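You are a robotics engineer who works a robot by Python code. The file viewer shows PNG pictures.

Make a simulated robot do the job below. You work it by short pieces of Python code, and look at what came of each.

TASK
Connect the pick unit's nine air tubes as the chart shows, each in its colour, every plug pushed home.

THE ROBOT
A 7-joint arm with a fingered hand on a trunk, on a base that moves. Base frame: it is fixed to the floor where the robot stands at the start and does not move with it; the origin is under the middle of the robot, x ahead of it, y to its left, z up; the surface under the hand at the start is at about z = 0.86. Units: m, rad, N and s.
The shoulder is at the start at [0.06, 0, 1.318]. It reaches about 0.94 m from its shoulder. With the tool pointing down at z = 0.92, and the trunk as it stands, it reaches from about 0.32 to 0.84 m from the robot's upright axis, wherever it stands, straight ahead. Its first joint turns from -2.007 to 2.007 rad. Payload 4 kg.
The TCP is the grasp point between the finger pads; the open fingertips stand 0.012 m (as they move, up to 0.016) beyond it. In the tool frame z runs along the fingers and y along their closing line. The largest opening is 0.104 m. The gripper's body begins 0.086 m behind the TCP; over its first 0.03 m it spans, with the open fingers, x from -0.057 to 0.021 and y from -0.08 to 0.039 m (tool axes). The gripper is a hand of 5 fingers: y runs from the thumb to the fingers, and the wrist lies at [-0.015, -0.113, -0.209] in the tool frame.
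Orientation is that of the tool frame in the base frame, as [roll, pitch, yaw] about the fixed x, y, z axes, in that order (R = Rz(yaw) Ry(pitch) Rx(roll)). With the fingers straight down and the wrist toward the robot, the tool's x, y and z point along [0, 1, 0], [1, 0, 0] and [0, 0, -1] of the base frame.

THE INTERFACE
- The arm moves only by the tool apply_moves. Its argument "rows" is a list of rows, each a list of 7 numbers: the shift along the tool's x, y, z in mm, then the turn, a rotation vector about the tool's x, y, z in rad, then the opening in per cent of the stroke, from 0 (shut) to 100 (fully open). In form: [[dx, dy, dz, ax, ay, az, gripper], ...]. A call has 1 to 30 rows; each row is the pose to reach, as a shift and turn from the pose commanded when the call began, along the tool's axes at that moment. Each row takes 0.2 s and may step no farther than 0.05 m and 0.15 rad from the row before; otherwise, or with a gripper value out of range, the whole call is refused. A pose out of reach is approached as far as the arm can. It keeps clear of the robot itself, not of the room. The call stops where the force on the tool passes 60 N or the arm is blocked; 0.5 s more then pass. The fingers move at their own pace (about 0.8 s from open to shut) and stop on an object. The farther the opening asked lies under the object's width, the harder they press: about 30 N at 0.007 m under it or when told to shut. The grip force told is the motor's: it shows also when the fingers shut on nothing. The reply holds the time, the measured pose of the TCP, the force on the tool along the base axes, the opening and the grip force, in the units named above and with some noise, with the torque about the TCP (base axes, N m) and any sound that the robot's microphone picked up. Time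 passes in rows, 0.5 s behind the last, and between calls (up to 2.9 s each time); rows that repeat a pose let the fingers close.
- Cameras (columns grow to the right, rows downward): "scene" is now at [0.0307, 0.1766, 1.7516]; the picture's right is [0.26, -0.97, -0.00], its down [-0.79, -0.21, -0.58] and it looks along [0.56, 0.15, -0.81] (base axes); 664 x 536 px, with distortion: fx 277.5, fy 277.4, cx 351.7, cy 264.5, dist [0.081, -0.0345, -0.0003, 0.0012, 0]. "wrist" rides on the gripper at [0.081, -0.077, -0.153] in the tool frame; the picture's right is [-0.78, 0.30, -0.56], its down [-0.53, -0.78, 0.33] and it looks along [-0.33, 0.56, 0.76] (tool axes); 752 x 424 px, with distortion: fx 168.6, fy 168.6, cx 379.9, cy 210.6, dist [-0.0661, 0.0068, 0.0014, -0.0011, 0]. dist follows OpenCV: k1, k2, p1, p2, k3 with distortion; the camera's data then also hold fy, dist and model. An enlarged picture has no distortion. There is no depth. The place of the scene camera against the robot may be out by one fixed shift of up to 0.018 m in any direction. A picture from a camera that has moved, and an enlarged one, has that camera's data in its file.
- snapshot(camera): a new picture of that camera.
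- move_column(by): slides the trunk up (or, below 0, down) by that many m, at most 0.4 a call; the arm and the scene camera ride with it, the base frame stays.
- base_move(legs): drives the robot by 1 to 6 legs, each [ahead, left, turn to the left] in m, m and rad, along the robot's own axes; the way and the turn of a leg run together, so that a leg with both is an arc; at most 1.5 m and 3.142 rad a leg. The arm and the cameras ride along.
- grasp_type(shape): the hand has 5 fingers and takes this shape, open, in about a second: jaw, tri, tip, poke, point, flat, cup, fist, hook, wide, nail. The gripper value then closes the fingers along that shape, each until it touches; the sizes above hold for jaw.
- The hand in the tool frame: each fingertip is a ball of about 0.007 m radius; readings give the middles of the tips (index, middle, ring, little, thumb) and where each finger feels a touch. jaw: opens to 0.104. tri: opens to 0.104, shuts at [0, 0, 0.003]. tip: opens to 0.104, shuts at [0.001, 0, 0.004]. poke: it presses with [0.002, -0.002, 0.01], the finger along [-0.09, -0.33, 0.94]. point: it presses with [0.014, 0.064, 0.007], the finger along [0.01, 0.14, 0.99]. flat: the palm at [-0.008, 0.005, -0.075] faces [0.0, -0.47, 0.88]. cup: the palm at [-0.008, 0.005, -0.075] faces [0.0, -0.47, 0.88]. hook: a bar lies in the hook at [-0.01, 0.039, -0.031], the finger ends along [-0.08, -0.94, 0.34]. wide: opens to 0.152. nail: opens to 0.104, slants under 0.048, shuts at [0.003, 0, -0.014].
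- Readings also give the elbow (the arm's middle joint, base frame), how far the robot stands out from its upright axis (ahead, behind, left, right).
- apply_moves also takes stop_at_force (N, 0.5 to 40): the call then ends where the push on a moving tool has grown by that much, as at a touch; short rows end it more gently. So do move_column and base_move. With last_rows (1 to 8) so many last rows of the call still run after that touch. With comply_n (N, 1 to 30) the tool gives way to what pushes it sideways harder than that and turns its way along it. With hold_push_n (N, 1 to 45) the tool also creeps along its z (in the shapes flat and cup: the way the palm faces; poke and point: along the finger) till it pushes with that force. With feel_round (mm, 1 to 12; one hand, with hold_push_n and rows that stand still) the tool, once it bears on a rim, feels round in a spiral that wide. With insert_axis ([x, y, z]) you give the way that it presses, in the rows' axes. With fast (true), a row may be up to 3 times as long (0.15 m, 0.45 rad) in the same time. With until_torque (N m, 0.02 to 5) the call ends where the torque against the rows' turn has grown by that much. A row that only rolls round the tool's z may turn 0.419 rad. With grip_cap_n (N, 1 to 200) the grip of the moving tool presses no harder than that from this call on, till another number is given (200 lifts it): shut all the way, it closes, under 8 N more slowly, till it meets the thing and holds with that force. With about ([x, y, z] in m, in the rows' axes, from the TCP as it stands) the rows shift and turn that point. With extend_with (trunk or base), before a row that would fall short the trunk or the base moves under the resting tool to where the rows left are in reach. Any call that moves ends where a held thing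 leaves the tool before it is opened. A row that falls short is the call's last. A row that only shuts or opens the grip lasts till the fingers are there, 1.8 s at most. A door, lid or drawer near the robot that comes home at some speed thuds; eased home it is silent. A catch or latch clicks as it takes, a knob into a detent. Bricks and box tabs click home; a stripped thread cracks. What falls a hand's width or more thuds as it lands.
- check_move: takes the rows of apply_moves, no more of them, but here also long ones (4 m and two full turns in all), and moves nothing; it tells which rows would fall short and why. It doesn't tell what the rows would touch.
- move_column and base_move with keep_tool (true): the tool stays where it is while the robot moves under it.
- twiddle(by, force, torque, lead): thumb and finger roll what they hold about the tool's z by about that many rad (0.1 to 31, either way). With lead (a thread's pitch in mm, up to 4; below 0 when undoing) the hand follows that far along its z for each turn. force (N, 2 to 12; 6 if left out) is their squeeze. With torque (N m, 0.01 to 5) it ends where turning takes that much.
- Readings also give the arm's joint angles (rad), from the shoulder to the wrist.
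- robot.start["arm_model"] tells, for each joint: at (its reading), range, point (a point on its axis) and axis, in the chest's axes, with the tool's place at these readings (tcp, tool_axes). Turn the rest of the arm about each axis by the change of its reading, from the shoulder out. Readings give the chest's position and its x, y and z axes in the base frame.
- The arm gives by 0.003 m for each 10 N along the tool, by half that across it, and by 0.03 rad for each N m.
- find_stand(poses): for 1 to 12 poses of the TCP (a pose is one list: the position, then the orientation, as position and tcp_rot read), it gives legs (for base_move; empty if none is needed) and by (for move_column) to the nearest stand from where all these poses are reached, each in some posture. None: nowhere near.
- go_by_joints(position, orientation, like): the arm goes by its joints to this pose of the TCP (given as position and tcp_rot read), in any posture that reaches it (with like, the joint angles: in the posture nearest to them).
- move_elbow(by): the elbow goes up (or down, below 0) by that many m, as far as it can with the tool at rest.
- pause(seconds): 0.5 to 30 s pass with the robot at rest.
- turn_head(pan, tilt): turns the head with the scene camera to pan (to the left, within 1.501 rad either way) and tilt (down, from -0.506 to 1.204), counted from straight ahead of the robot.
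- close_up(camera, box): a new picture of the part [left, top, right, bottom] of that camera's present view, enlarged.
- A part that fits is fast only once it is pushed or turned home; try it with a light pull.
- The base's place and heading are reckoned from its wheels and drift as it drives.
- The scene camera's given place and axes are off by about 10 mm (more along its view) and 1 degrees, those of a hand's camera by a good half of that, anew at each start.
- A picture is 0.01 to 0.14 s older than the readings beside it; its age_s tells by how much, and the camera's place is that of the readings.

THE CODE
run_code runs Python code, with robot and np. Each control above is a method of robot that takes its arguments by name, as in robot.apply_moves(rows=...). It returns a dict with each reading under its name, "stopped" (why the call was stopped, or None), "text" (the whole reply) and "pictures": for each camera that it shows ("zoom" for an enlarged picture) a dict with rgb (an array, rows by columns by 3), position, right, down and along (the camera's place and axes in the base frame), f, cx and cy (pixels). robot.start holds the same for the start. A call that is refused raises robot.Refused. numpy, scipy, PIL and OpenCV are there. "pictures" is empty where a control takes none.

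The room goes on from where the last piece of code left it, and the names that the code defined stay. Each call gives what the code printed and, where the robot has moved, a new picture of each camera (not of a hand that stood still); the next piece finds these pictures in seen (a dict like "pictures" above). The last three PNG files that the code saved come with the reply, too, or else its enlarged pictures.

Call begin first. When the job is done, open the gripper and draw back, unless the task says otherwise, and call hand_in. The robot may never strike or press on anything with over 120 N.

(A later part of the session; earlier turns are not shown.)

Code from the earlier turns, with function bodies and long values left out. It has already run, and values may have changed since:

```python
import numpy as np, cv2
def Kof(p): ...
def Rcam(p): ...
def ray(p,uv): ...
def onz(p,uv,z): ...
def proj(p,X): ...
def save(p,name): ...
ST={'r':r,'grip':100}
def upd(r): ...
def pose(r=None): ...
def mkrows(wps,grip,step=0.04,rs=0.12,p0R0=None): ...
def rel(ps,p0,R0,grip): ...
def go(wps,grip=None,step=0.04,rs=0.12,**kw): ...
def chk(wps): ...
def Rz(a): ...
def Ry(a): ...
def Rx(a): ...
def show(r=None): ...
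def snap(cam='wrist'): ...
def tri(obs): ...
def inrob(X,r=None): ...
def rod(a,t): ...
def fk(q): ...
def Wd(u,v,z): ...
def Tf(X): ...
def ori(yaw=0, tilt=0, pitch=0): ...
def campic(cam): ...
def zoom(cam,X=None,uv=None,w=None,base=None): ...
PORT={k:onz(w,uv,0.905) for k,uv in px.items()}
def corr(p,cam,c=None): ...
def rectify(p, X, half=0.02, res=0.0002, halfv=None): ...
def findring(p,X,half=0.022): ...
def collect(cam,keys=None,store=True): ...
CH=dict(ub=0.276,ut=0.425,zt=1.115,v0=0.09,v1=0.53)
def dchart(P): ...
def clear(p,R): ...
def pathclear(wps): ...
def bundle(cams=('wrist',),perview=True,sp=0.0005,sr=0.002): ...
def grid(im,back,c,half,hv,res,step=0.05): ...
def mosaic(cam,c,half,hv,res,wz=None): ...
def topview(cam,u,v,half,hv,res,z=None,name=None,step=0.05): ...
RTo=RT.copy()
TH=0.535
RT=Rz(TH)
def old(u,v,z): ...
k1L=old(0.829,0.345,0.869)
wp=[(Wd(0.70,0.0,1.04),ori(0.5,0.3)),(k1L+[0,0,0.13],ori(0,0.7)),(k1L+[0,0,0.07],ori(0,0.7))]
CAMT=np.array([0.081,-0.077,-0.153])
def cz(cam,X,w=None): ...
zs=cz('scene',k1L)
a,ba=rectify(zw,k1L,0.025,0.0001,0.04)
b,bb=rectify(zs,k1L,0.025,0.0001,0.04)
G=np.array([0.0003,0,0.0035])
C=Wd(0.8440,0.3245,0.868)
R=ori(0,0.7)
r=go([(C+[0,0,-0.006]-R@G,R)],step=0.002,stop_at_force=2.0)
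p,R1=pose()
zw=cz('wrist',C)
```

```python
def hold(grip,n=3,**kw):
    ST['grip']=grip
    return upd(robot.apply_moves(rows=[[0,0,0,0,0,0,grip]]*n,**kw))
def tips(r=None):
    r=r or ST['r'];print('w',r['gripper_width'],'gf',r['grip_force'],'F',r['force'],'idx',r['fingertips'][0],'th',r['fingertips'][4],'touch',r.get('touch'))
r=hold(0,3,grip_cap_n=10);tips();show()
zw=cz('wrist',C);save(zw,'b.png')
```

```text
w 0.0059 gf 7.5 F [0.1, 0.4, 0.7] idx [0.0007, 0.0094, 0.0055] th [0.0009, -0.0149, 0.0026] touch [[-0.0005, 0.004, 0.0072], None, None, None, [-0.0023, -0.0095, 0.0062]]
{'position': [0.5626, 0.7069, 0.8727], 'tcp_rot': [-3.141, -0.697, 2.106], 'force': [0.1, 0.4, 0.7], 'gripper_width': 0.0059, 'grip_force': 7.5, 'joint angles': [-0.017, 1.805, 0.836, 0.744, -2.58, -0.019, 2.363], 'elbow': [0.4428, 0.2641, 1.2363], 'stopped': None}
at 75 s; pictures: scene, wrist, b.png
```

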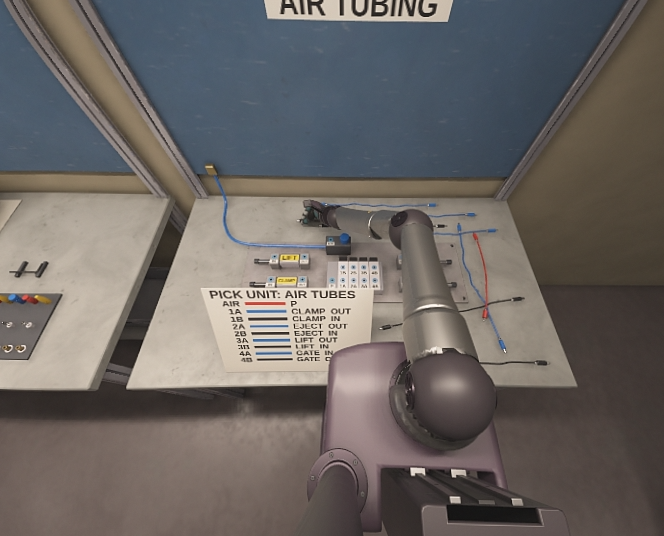

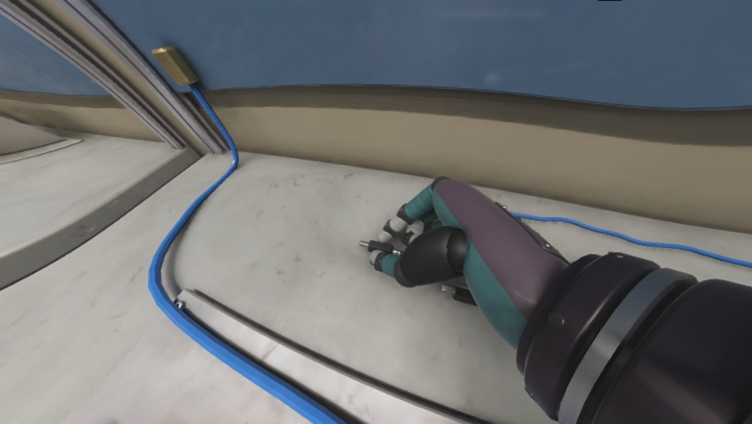

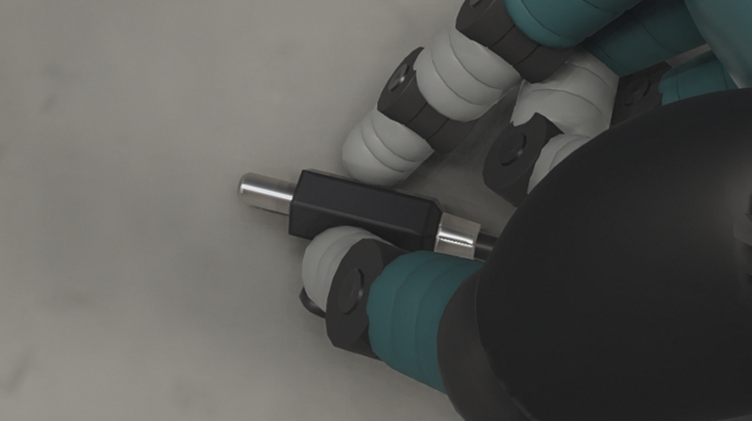

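```python
def handview(w=110):
    p,R=pose();z=cz('wrist',p+R@G,w=w);return z
ims=[]
p,R=pose()
r=go([(p+[0,0,0.015],R)],step=0.005);tips();ims.append(handview()['rgb'])
for cap in (15,22,30):
    r=hold(0,4,grip_cap_n=cap);tips();ims.append(handview()['rgb'])
save(np.vstack([np.hstack(ims[:2]),np.hstack(ims[2:])]),'b.png')
```

```text
STOPPED stopped in row 4: the held thing left the tool; the commanded pose is now the measured one
w 0.0 gf 3.7 F [0.9, 0.1, -0.4] idx [0.001, 0.0049, 0.0039] th [0.0, -0.0079, 0.0035] touch None
w 0.0 gf 14.7 F [-0.1, 0.1, 0.6] idx [0.0031, 0.0031, 0.0039] th [-0.0021, -0.0048, 0.0031] touch None
w 0.0 gf 14.7 F [-0.1, 0.3, 1.7] idx [0.0016, 0.0039, 0.0037] th [-0.0034, -0.0063, 0.003] touch None
w 0.0 gf 29.0 F [-0.9, -0.9, 0.5] idx [0.0037, -0.0097, -0.0011] th [-0.0058, 0.0042, -0.0011] touch None
at 82 s; pictures: scene, wrist, b.png
```

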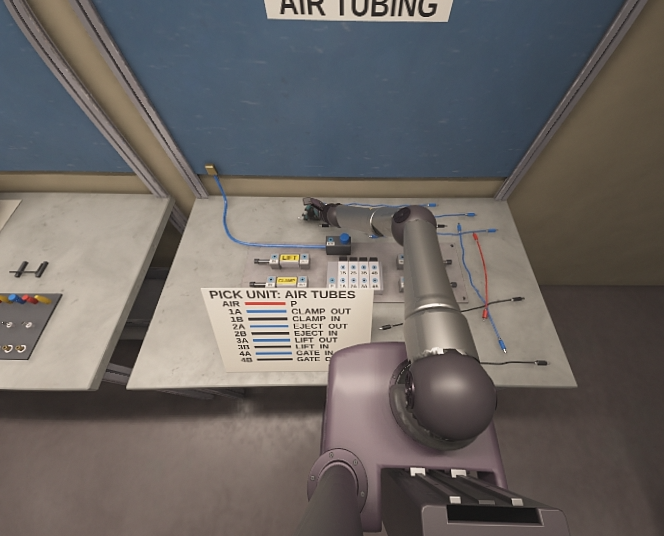

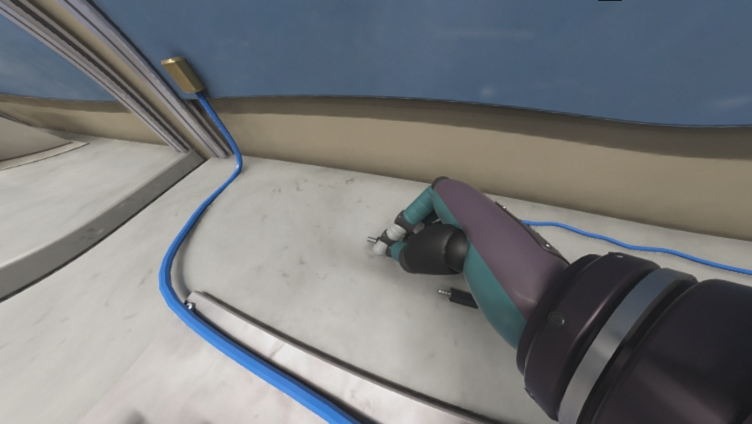

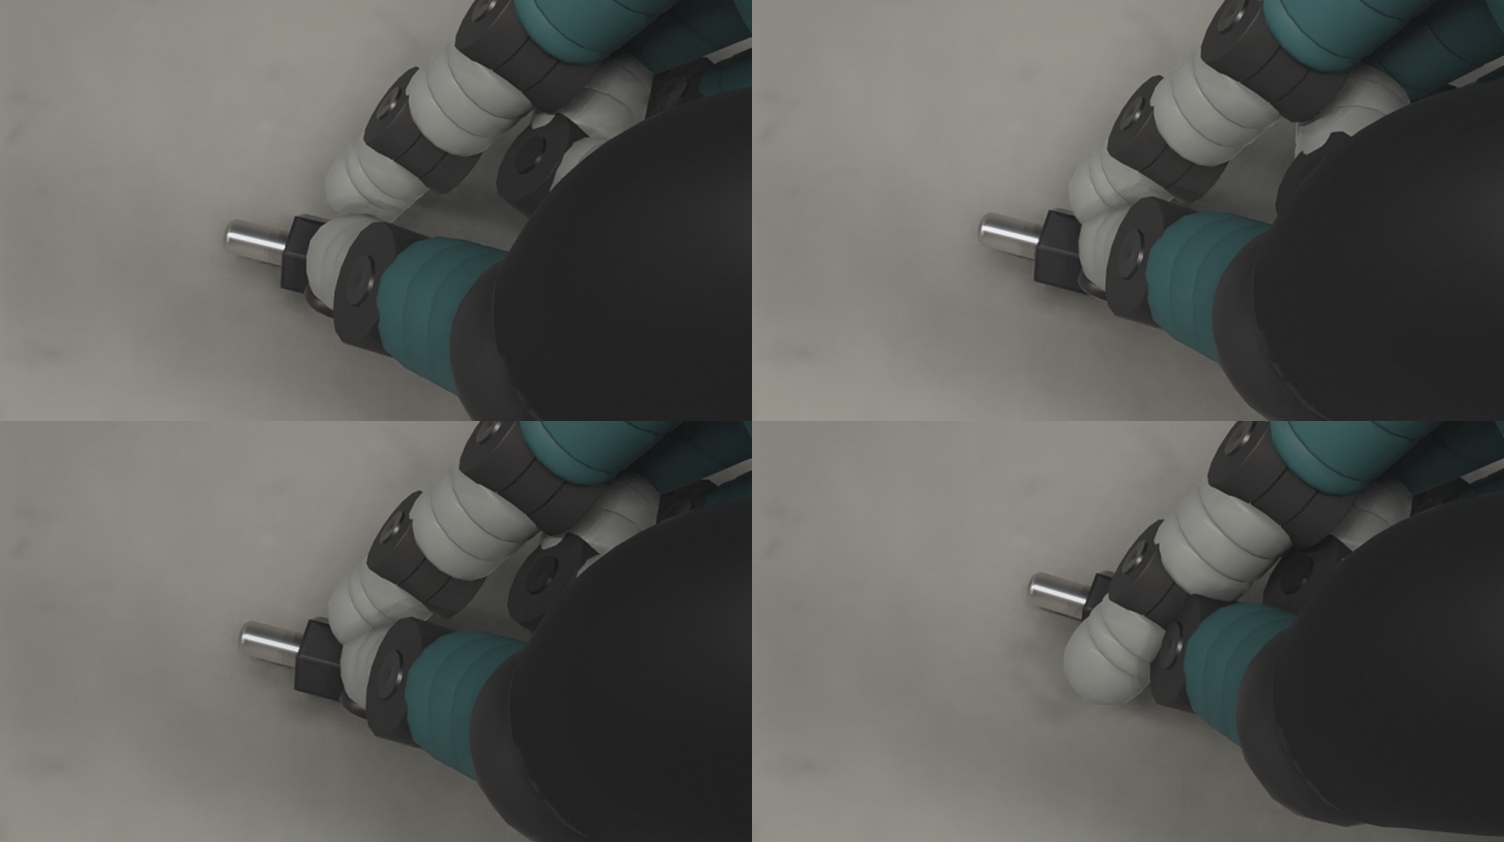

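```python
r=hold(30,3);p,R=pose()
r=go([(p+[0,0,0.08],R),(Wd(0.68,0.15,1.1),ori(0.6,0.3)),(Wd(0.52,0.1,1.3),ori(1.57,0.7))]);show()
r=upd(robot.grasp_type(shape='nail'))
ims=[]
for g in (40,22,11):
    r=hold(g,4,grip_cap_n=8);tips()
    p,R=pose()
    a=cz('scene',p+R@[0,0,-0.02],w=80)['rgb'];b=cz('wrist',p+R@[0,0,-0.014],w=100)['rgb']
    ims.append(np.vstack([a[:,:600],b[:,76:676]]))
save(np.hstack(ims),'b.png')
```

```text
{'position': [0.3949, 0.352, 1.2994], 'tcp_rot': [-3.14, -0.703, -2.609], 'force': [0.8, -0.6, 0.4], 'gripper_width': 0.0319, 'grip_force': 0.0, 'joint angles': [0.344, 0.597, 0.475, 1.52, -2.681, -1.651, 1.827], 'elbow': [0.3417, 0.1261, 1.6102], 'stopped': None}
w 0.0423 gf 0.2 F [0.4, -0.7, 0.9] idx [0.0011, 0.0279, -0.0138] th [0.0013, -0.0285, -0.0154] touch None
w 0.0236 gf 0.0 F [-0.1, -0.9, -0.8] idx [0.0036, 0.019, -0.0146] th [0.0016, -0.0193, -0.0157] touch None
w 0.0119 gf 0.2 F [0.2, 0.6, -0.1] idx [0.0032, 0.0135, -0.0137] th [0.0031, -0.0127, -0.0149] touch None
at 95 s; pictures: scene, wrist, b.png
```

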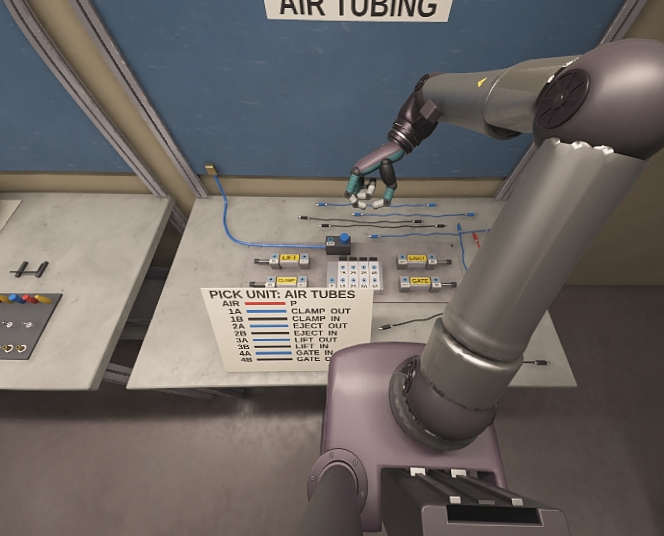

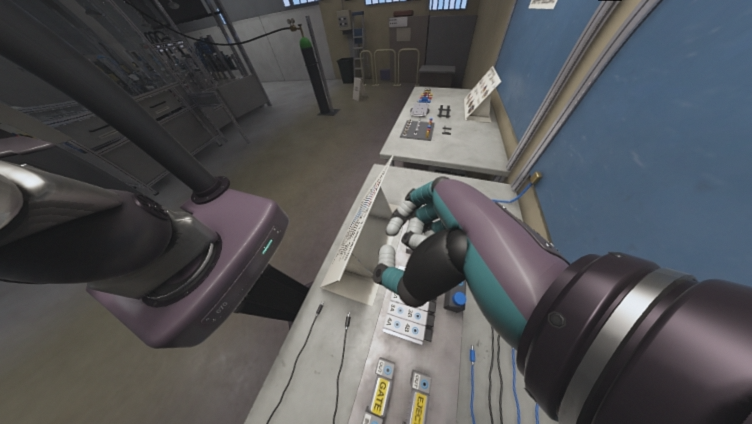

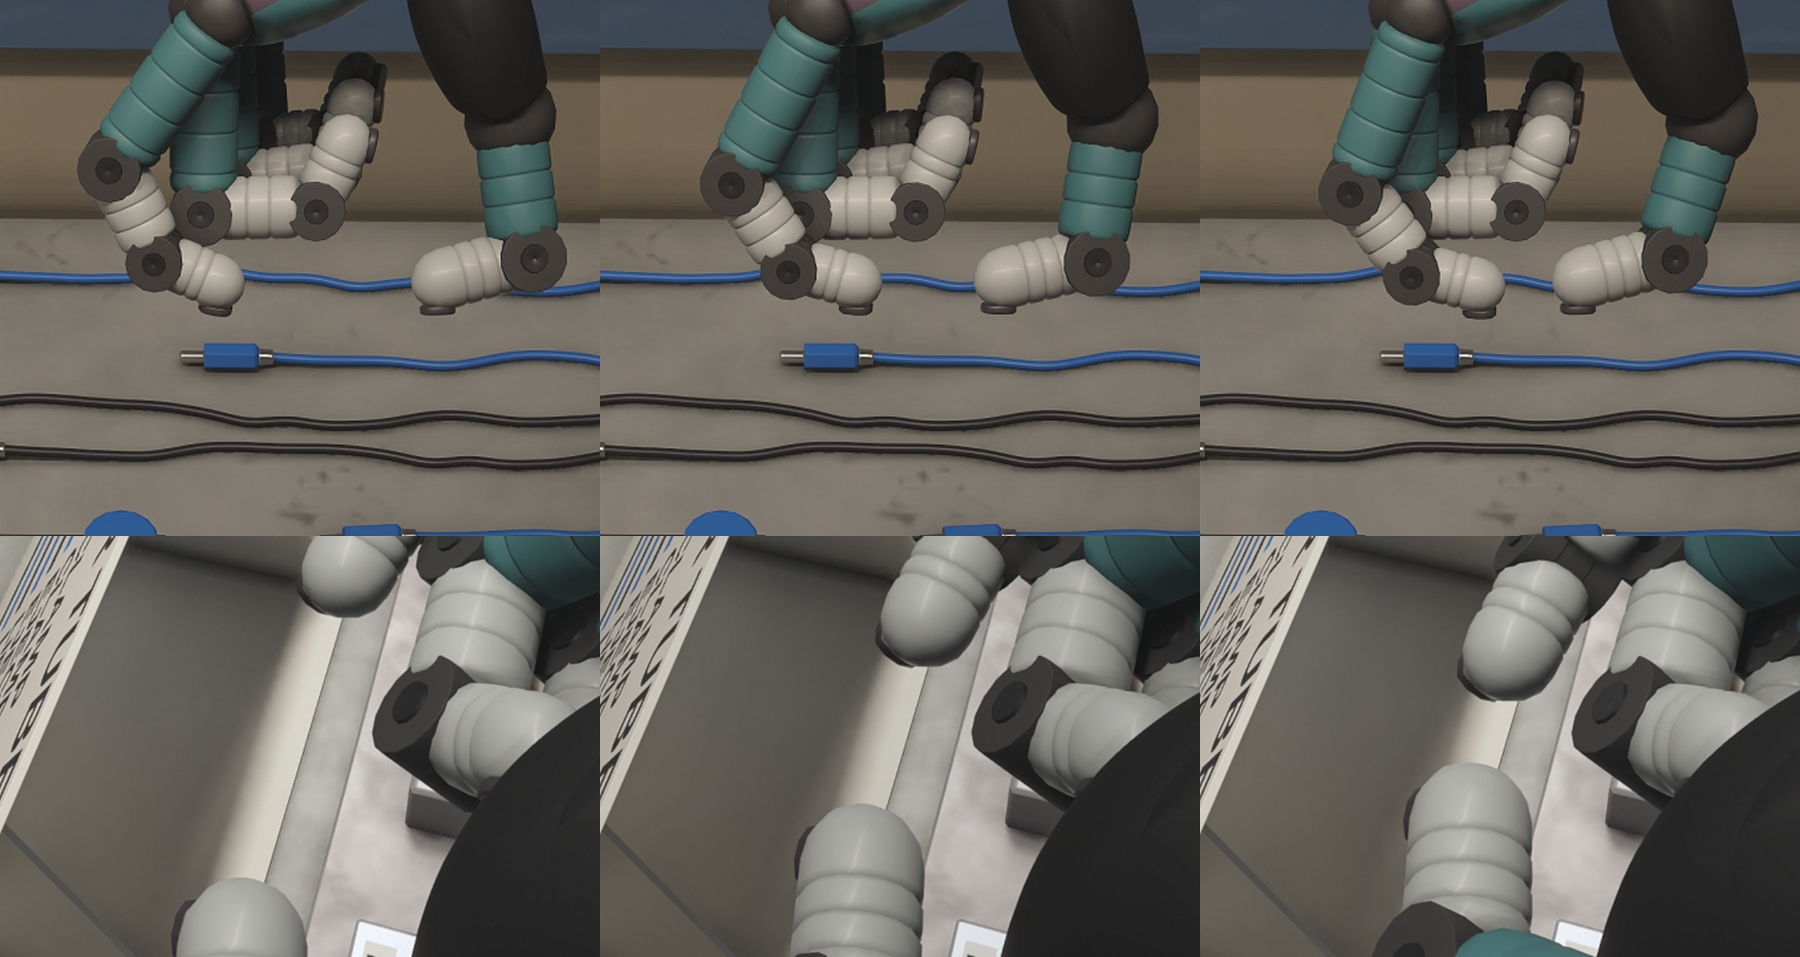

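```python
ZT=0.860;ZP=0.866
wp=[(Wd(0.5,-0.15,1.2),ori(0.5,0.2)),(Wd(0.36,-0.40,1.0),ori(-0.3,0.0))]
print(pathclear(wp),chk(wp))
r=go(wp,grip=40);r=upd(robot.pause(seconds=0.5));show()
_=topview('wrist',0.45,-0.3,0.2,0.2,0.0005)
```

```text
{'chart': 0.161, 'wall': 0.255, 'body_z': 1.008} every row is in reach
fingertips at the last pose, as now bent (base frame): [[0.527, -0.154, 1.011], [0.513, -0.17, 1.045], [0.514, -0.186, 1.053], [0.515, -0.197, 1.06], [0.502, -0.16, 1.013]]
{'position': [0.5136, -0.1582, 0.9968], 'tcp_rot': [3.141, -0.005, 1.805], 'force': [0.6, -0.1, 0.3], 'gripper_width': 0.0427, 'grip_force': 0.1, 'joint angles': [1.47, 0.911, 0.138, 1.906, -1.627, -0.466, 0.581], 'elbow': [0.3066, -0.1357, 1.537], 'stopped': None}
at 100 s; pictures: scene, wrist, wrist_top.png
```

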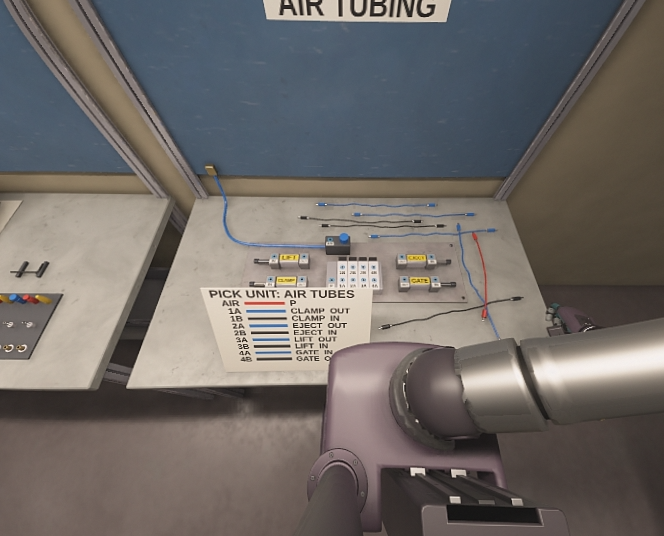

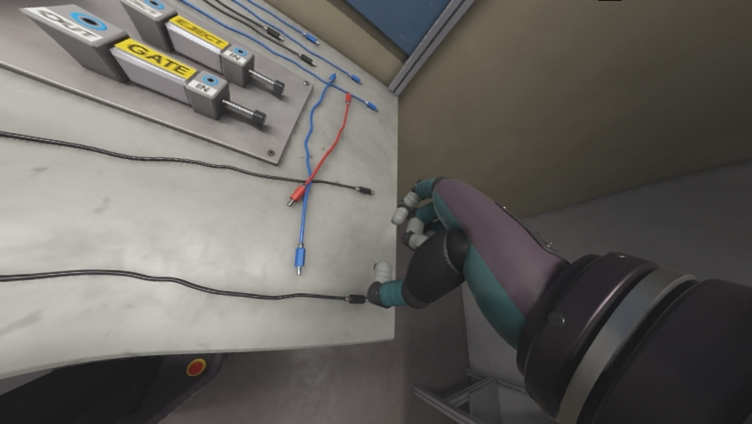

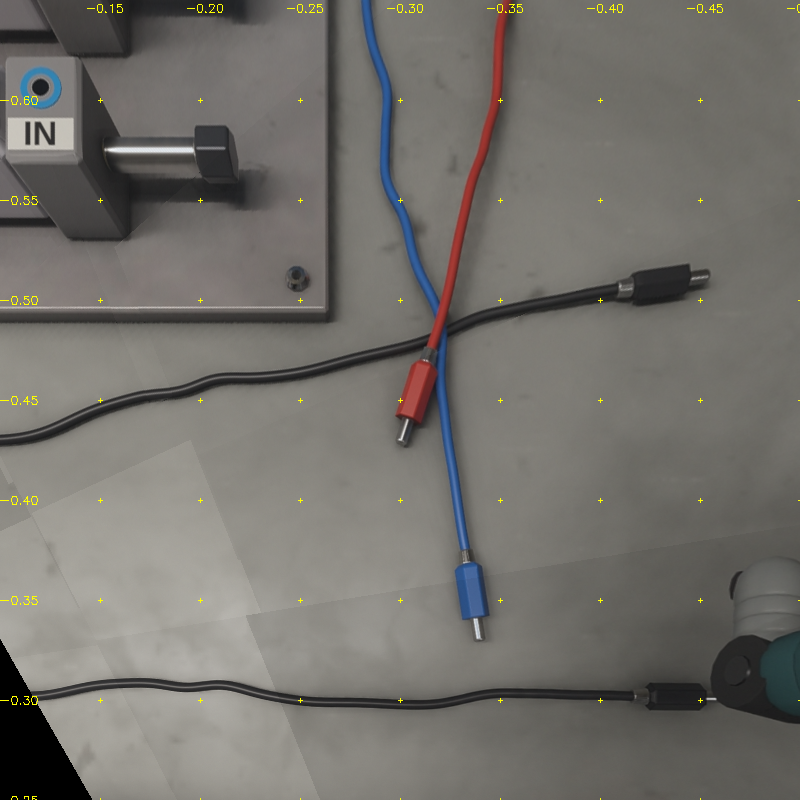

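```python
GN=np.array([0.003,0,-0.0145])
def handview(w=110,g=None):
    p,R=pose();return cz('wrist',p+R@(GN if g is None else g),w=w)
C=Wd(0.302,-0.438,ZP)
R=ori(-0.03,0)
r=go([(C+[0,0,0.025]-R@GN,R)],grip=25);r=upd(robot.pause(seconds=0.5));show()
z=handview();a,ba=rectify(z,C,0.02,0.0001,0.035);save(grid(a,ba,C,0.02,0.035,0.0001,0.01),'a.png')
r=go([(C+[0,0,-0.004]-R@GN,R)],step=0.002,stop_at_force=3.0);tips()
p,R1=pose();print('tips',[Tf(p+R1@np.array(t)) for t in r['fingertips']])
save(handview(),'b.png')
```

```text
{'position': [0.4857, -0.2246, 0.8776], 'tcp_rot': [-3.139, -0.002, 2.071], 'force': [-0.4, -0.6, 0.7], 'gripper_width': 0.0268, 'grip_force': 0.2, 'joint angles': [1.506, 1.295, -0.007, 1.501, -1.934, -0.703, 0.552], 'elbow': [0.33, -0.1926, 1.4162], 'stopped': None}
STOPPED stopped in row 16: the force on the tool changed by as much as was asked; the commanded pose now lies on the row's line, as far along as the tool got
w 0.0257 gf 0.1 F [-0.5, 0.7, 1.2] idx [0.0022, 0.02, -0.0136] th [0.0015, -0.0211, -0.0145] touch [[0.0053, 0.0161, -0.0069], None, None, None, [0.0023, -0.0208, -0.0073]]
tips [array([ 0.3207, -0.4422,  0.8672]), array([ 0.2964, -0.4522,  0.9002]), array([ 0.2924, -0.4679,  0.9096]), array([ 0.2914, -0.4804,  0.9156]), array([ 0.2795, -0.4418,  0.8679])]
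at 106 s; pictures: scene, wrist, a.png, b.png
```

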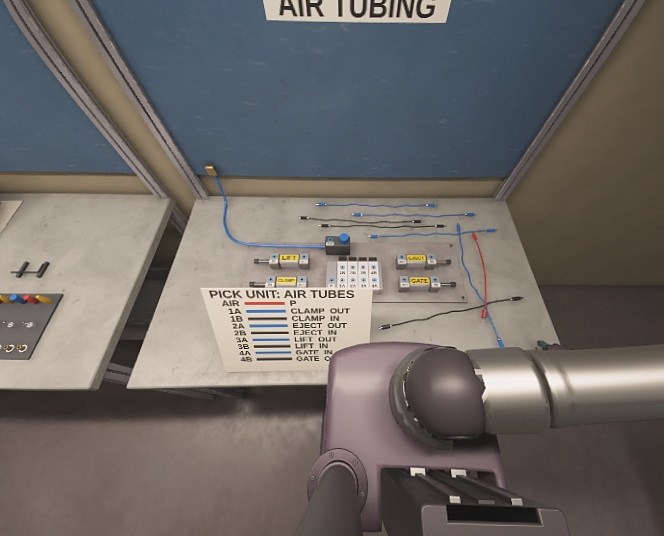

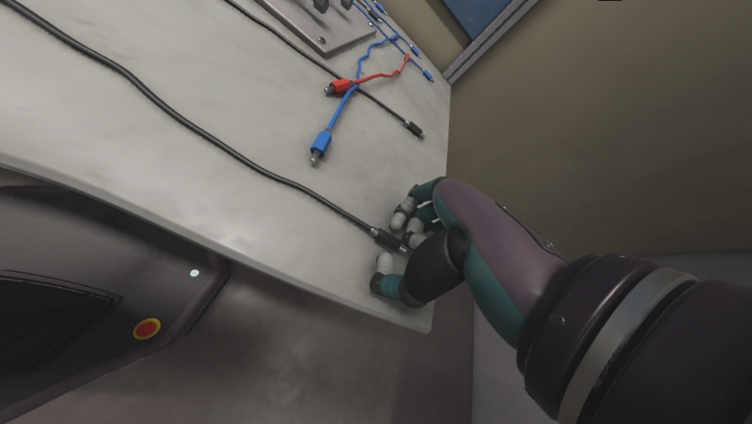

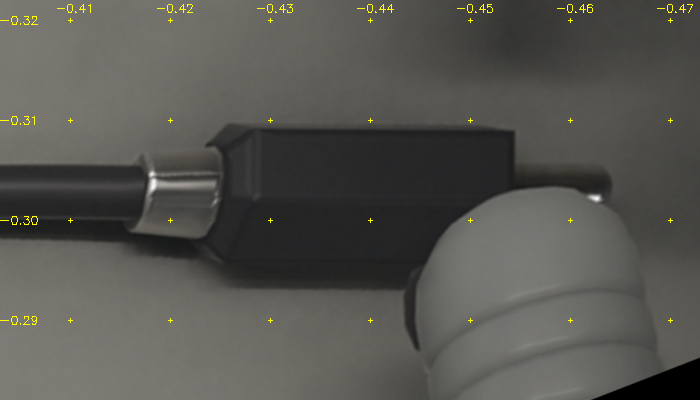

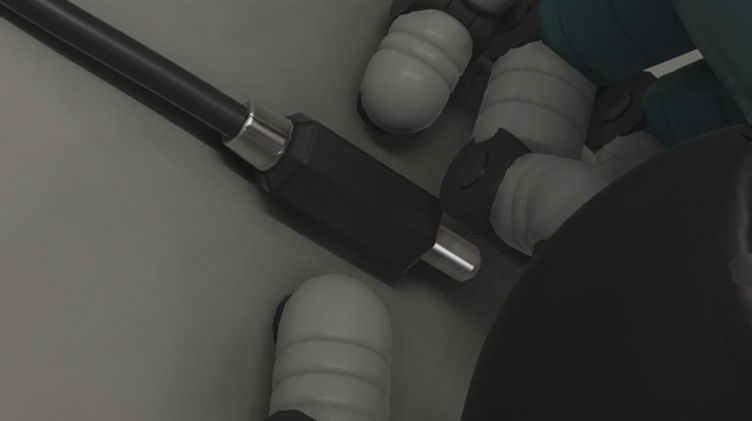

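```python
ims=[]
r=hold(0,3,grip_cap_n=5,hold_push_n=3);tips();print(Tf(pose()[0]));ims.append(handview(100)['rgb'])
p,R=pose()
r=go([(p+[0,0,0.016],R)],step=0.008);tips();ims.append(handview(100)['rgb'])
if not r['stopped']:
    for cap in (10,16):
        r=hold(0,4,grip_cap_n=cap);tips();ims.append(handview(100)['rgb'])
while len(ims)<4: ims.append(ims[-1]*0)
save(np.vstack([np.hstack(ims[:2]),np.hstack(ims[2:])]),'b.png')
```

```text
w 0.0091 gf 5.0 F [-0.8, 0.1, 3.0] idx [0.0031, 0.0095, -0.014] th [0.0036, -0.0134, -0.0155] touch [[0.0038, 0.0074, -0.0105], None, None, None, [0.0032, -0.0095, -0.0128]]
[ 0.3011 -0.4432  0.8542]
w 0.0069 gf 5.1 F [0.4, 1.0, -1.1] idx [0.0035, 0.0091, -0.013] th [0.0019, -0.0131, -0.0152] touch [[0.0031, 0.0049, -0.0122], None, None, None, [0.0031, -0.0082, -0.0127]]
w 0.0059 gf 9.8 F [-0.3, 0.2, 0.0] idx [0.0046, 0.0086, -0.0137] th [0.0019, -0.0131, -0.0152] touch [[0.0016, 0.0042, -0.0096], None, None, None, [0.0024, -0.0084, -0.0103]]
w 0.0046 gf 16.0 F [0.3, -0.7, 0.4] idx [0.0042, 0.0072, -0.0128] th [0.0019, -0.0131, -0.0152] touch [[0.0024, 0.0036, -0.009], None, None, None, [0.0006, -0.0077, -0.0101]]
at 111 s; pictures: scene, wrist, b.png
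```

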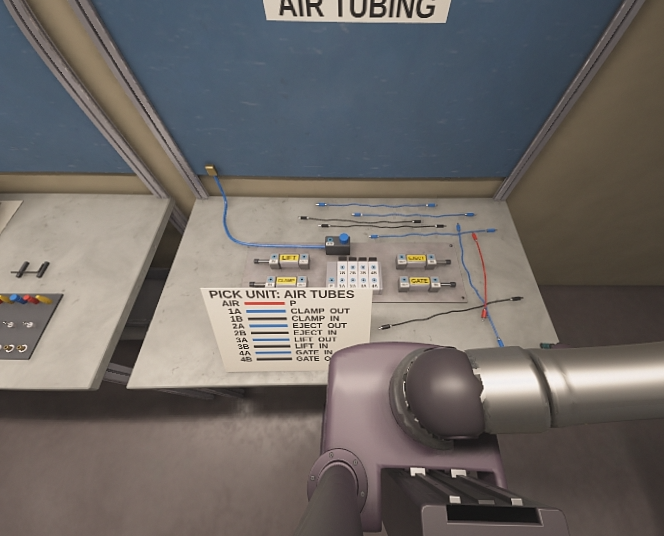

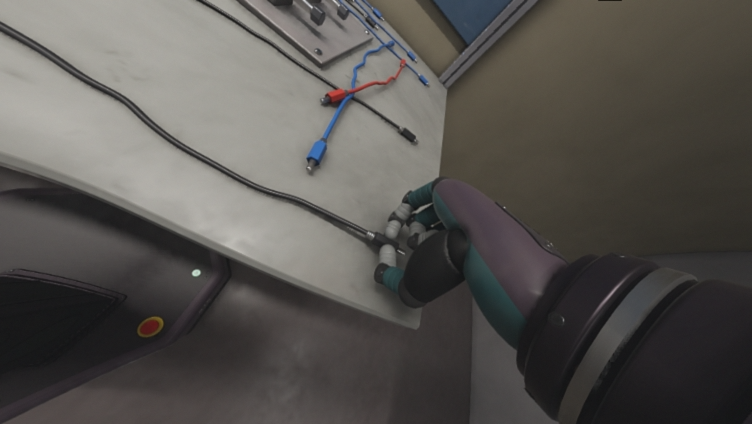

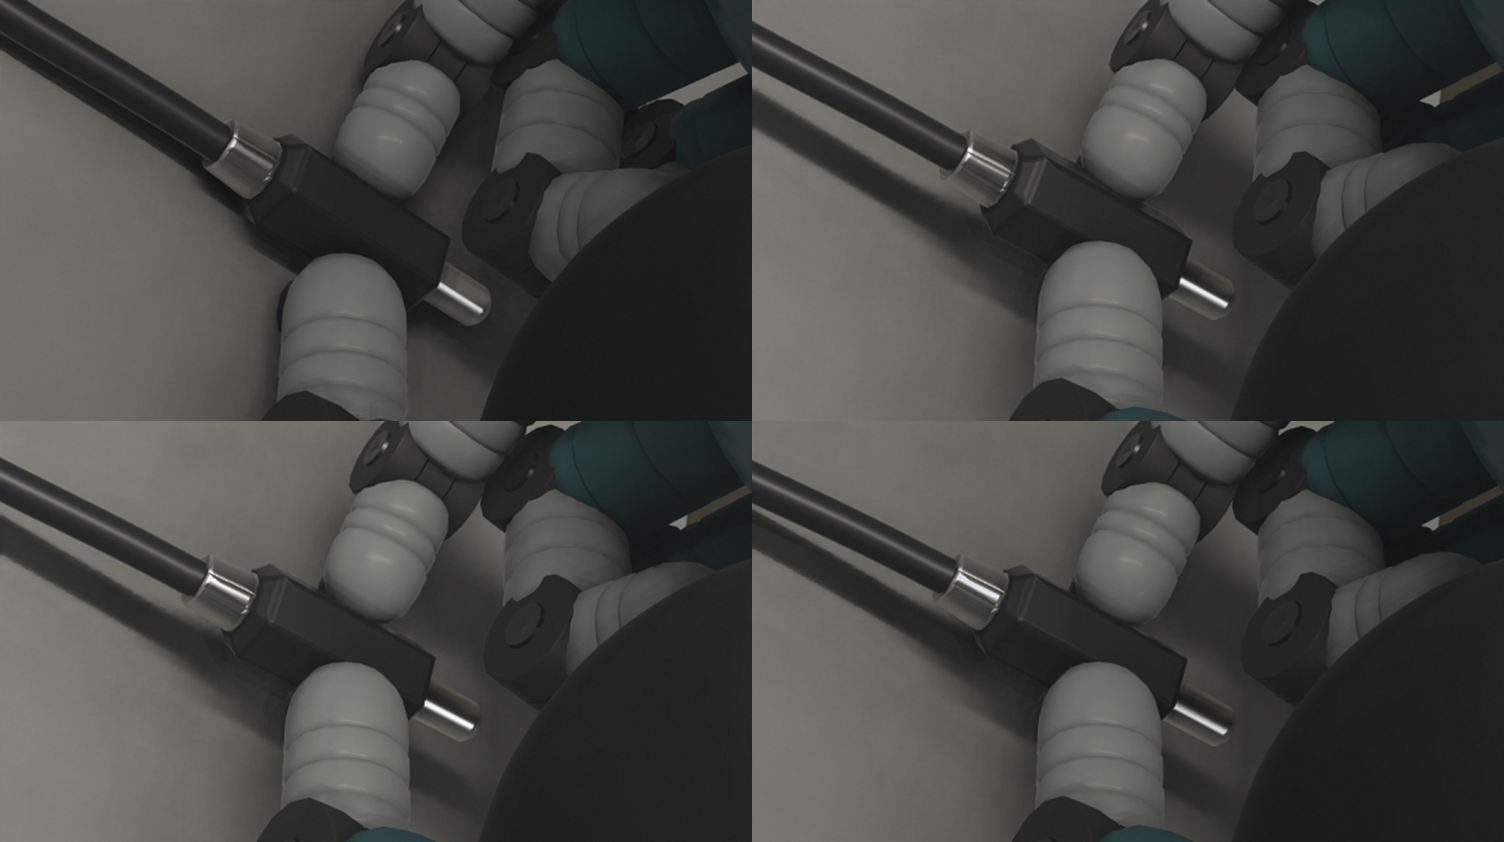

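```python
ims=[]
def gp(X,R,g=None): return (np.array(X)-R@(GN if g is None else g),R)
wp=[gp(Wd(0.31,-0.38,0.98),ori(-0.03,0.0)),gp(Wd(0.32,-0.33,1.0),ori(0,0.8)),gp(Wd(0.33,-0.28,1.0),ori(0,1.5))]
print(chk(wp))
for q in wp:
    r=go([q],step=0.02,rs=0.08);tips();ims.append(handview(130)['rgb'])
    if r['stopped']: break
show()
while len(ims)<4: ims.append(ims[-1]*0)
save(np.vstack([np.hstack(ims[:2]),np.hstack(ims[2:])]),'b.png')
```

```text
every row is in reach
fingertips at the last pose, as now bent (base frame): [[0.433, -0.067, 1.0], [0.449, -0.112, 0.99], [0.45, -0.119, 0.975], [0.452, -0.125, 0.963], [0.416, -0.079, 0.998]]
w 0.0046 gf 15.7 F [-0.4, -0.3, -0.1] idx [0.0042, 0.0072, -0.0128] th [0.0019, -0.0131, -0.0152] touch [[0.0017, 0.0034, -0.0088], None, None, None, [0.0008, -0.0078, -0.0106]]
w 0.0047 gf 15.8 F [0.2, -0.6, 0.7] idx [0.0042, 0.0072, -0.0128] th [0.0027, -0.0128, -0.0152] touch [[0.0026, 0.0037, -0.0087], None, None, None, [0.0017, -0.0079, -0.0103]]
w 0.005 gf 16.1 F [-0.2, -0.4, 0.9] idx [0.0042, 0.0072, -0.0128] th [0.0037, -0.013, -0.014] touch [[0.0036, 0.0046, -0.0091], None, None, None, [0.0033, -0.0078, -0.0108]]
{'position': [0.4184, -0.062, 0.994], 'tcp_rot': [3.139, -1.498, 2.111], 'force': [-0.2, -0.4, 0.9], 'gripper_width': 0.005, 'grip_force': 16.1, 'joint angles': [1.388, 1.571, -0.106, 1.19, -2.295, -1.848, 1.733], 'elbow': [0.3711, -0.1766, 1.3193], 'stopped': None}
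at 117 s; pictures: scene, wrist, b.png
```

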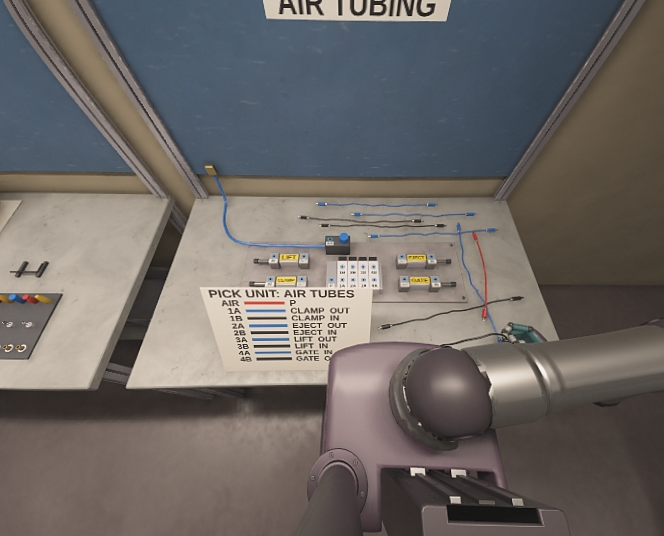

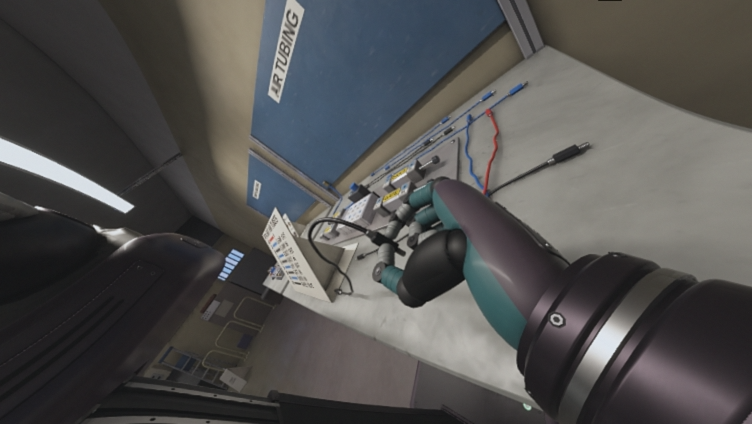

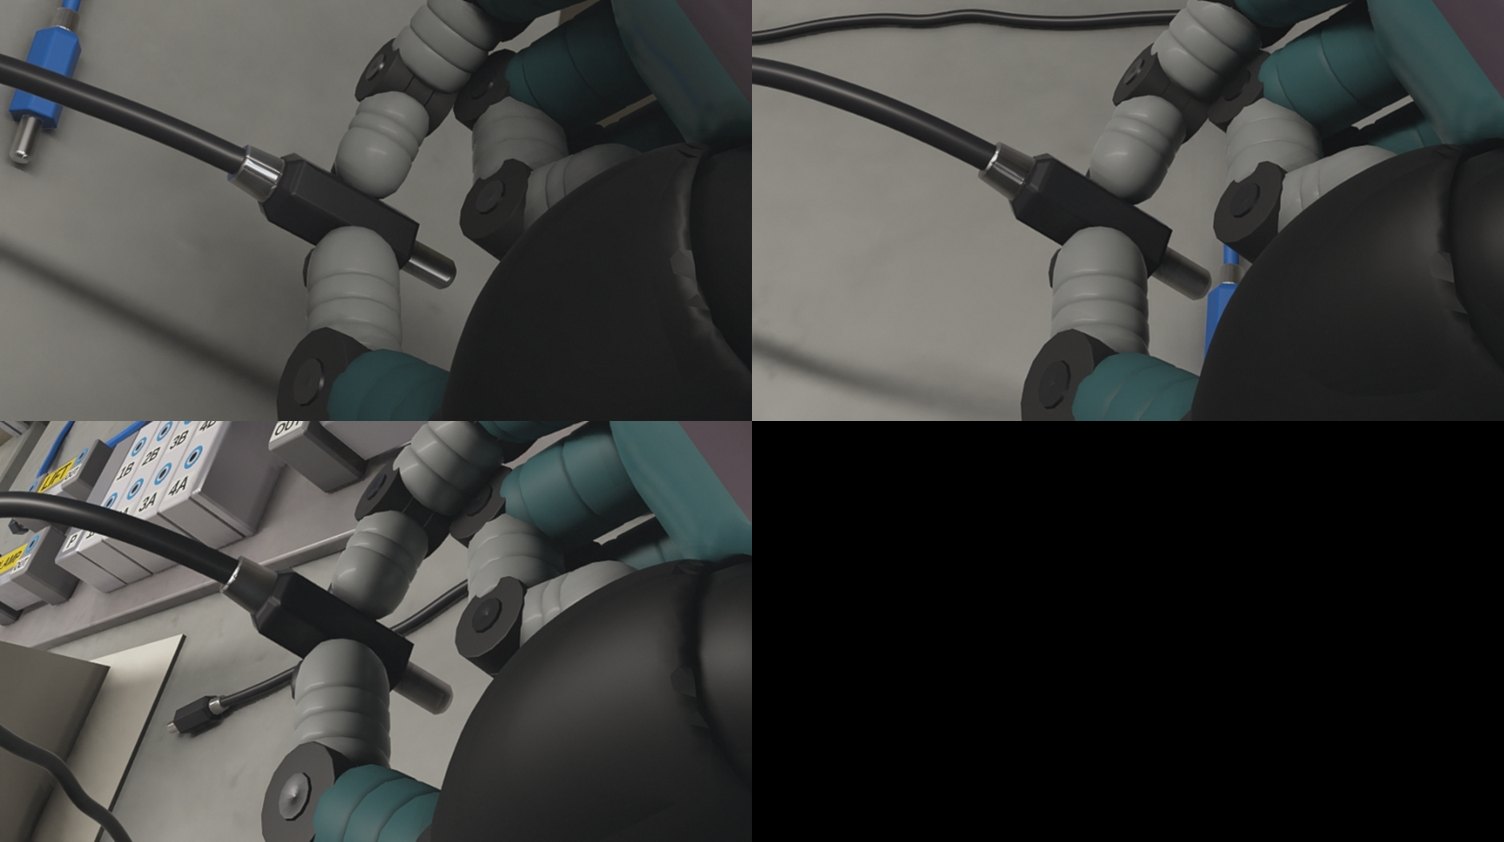

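```python
wp=[gp(Wd(0.32,-0.33,0.99),ori(0,0.8)),gp(Wd(0.31,-0.38,0.95),ori(0,0.0)),gp(Wd(0.31,-0.43,0.89),ori(0,-0.1))]
r=go(wp,step=0.02,rs=0.08);tips()
R=ori(0,-0.1)
r=go([gp(Wd(0.31,-0.43,0.862),R)],step=0.003,stop_at_force=2.0);tips()
r=hold(25,3)
r=go([gp(Wd(0.31,-0.43,0.91),R)]);
R=ori(0,-0.84)
wp=[gp(Wd(0.31,-0.43,0.90),R)]
print(pathclear(wp),chk(wp))
r=go(wp);r=upd(robot.pause(seconds=0.5));show()
C=Wd(0.31,-0.43,ZP)
z=cz('wrist',C);a,ba=rectify(z,C,0.02,0.0001,0.035);save(grid(a,ba,C,0.02,0.035,0.0001,0.01),'a.png');save(z,'b.png')
```

```text
w 0.0046 gf 15.9 F [0.0, -0.1, 0.2] idx [0.0042, 0.0072, -0.0128] th [0.0022, -0.0133, -0.0147] touch [[-0.0002, 0.003, -0.0086], None, None, None, [0.0024, -0.0083, -0.0106]]
STOPPED stopped in row 8: the force on the tool changed by as much as was asked; the commanded pose now lies on the row's line, as far along as the tool got
w 0.0047 gf 15.5 F [-0.5, 0.7, -0.4] idx [0.0042, 0.0072, -0.0128] th [0.0022, -0.0133, -0.0147] touch [[0.0003, 0.0044, -0.008], None, None, None, [0.0023, -0.0084, -0.0108]]
{'chart': 0.308, 'wall': 0.61, 'body_z': 0.892} every row is in reach
fingertips at the last pose, as now bent (base frame): [[0.504, -0.201, 0.903], [0.473, -0.198, 0.934], [0.473, -0.205, 0.95], [0.474, -0.207, 0.963], [0.467, -0.222, 0.903]]
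{'position': [0.4917, -0.2213, 0.8951], 'tcp_rot': [3.139, 0.835, 2.11], 'force': [-0.2, -0.8, 0.1], 'gripper_width': 0.0267, 'grip_force': 0.1, 'joint angles': [1.583, 1.372, 0.101, 1.897, -0.712, -1.028, -1.26], 'elbow': [0.3106, -0.2118, 1.3917], 'stopped': None}
at 130 s; pictures: scene, wrist, a.png, b.png
```

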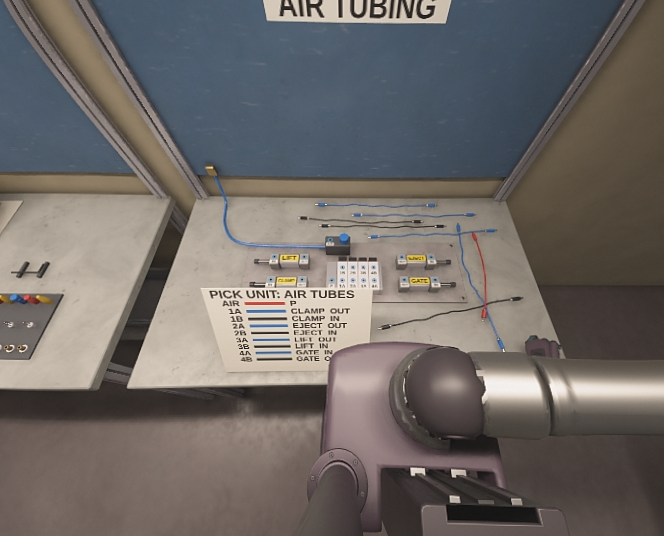

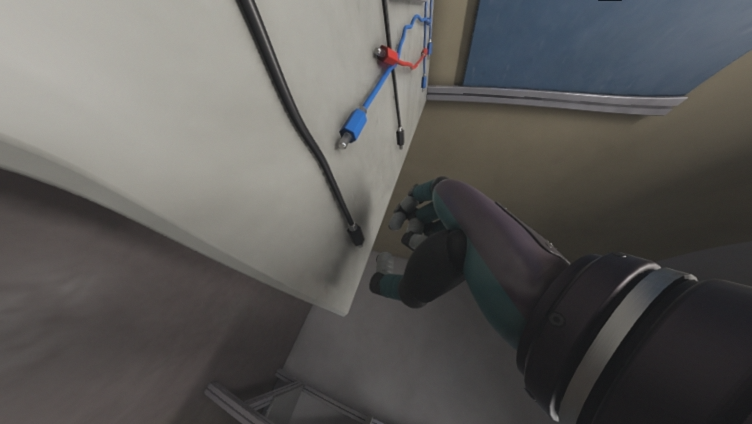

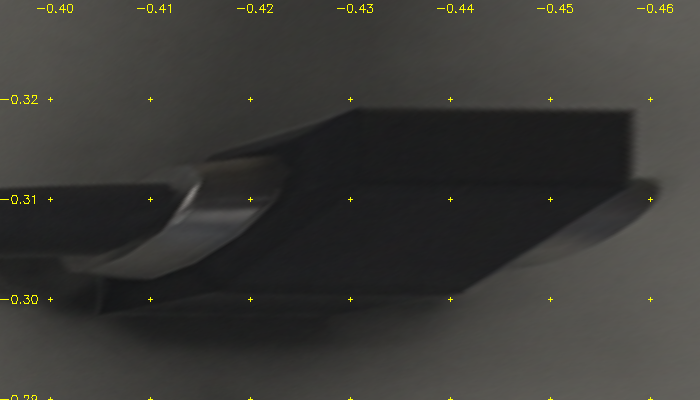

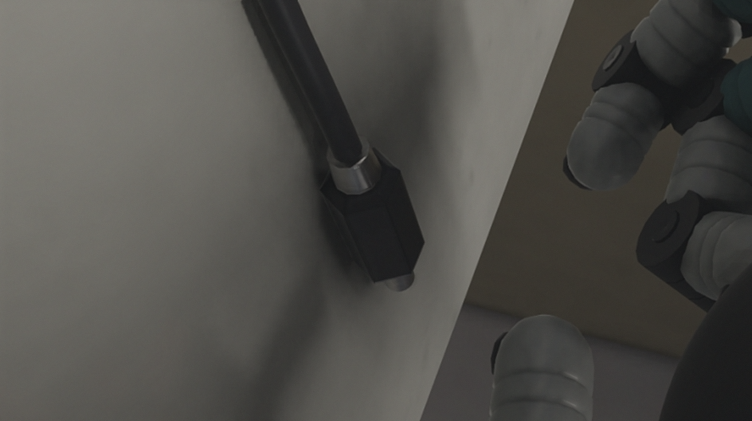

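```python
def gpos(g=None):
    p,R=pose();return p+R@(GN if g is None else g)
def settle(X,R,g=None,tol=0.0005,n=3,**kw):
    for i in range(n):
        e=np.linalg.norm(gpos(g)-X)
        if e<tol: break
        r=go([gp(X,R,g)],step=0.01,**kw)
        if r['stopped']: return r
    return ST['r']
C=Wd(0.3075,-0.4245,ZP)
R=ori(0,-0.84)
settle(C+[0,0,0.012],R);print(Tf(gpos()));settle(C+[0,0,0.006],R);print(Tf(gpos()))
r=go([gp(C+[0,0,-0.004],R)],step=0.0015,stop_at_force=2.5);tips();print(Tf(gpos()),r['wrist_torque'])
ims=[handview(100)['rgb']]
def down(): return (pose()[1].T@np.array([0,0,-1.])).tolist()
r=hold(0,3,grip_cap_n=5,hold_push_n=3,insert_axis=down());tips();print(Tf(gpos()));ims.append(handview(100)['rgb'])
p,R=pose()
r=go([(p+[0,0,0.008],R)],step=0.004);tips();ims.append(handview(100)['rgb'])
if not r['stopped']:
    r=hold(0,4,grip_cap_n=14);tips();ims.append(handview(100)['rgb'])
while len(ims)<4: ims.append(ims[-1]*0)
save(np.vstack([np.hstack(ims[:2]),np.hstack(ims[2:])]),'b.png')
```

```text
[ 0.3064 -0.4243  0.8786]
[ 0.307  -0.4257  0.8723]
STOPPED stopped in row 5: the force on the tool changed by as much as was asked; the commanded pose now lies on the row's line, as far along as the tool got
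w 0.0259 gf 0.0 F [-0.3, 0.3, 1.4] idx [0.0024, 0.0212, -0.0133] th [0.0022, -0.0216, -0.0158] touch [None, None, None, None, [0.008, -0.0163, -0.0082]]
[ 0.3074 -0.4245  0.8687] [0.0, 0.0, 0.0]
w 0.0095 gf 4.7 F [0.1, 0.2, 3.5] idx [0.0041, 0.0115, -0.0127] th [0.0025, -0.0139, -0.0151] touch [[0.004, 0.0057, -0.0098], None, None, None, [0.0022, -0.0081, -0.0091]]
[ 0.3087 -0.4254  0.8681]
w 0.0088 gf 3.4 F [0.3, -0.3, -0.3] idx [0.0037, 0.0102, -0.0128] th [0.0031, -0.0138, -0.0144] touch [[0.004, 0.0048, -0.0106], None, None, None, [0.0043, -0.0082, -0.0109]]
w 0.0072 gf 5.9 F [0.6, -0.5, -0.6] idx [0.0037, 0.0102, -0.0128] th [0.0031, -0.0138, -0.0144] touch [[0.0014, 0.0049, -0.009], None, None, None, [0.0023, -0.0088, -0.0086]]
at 139 s; pictures: scene, wrist, b.png
```

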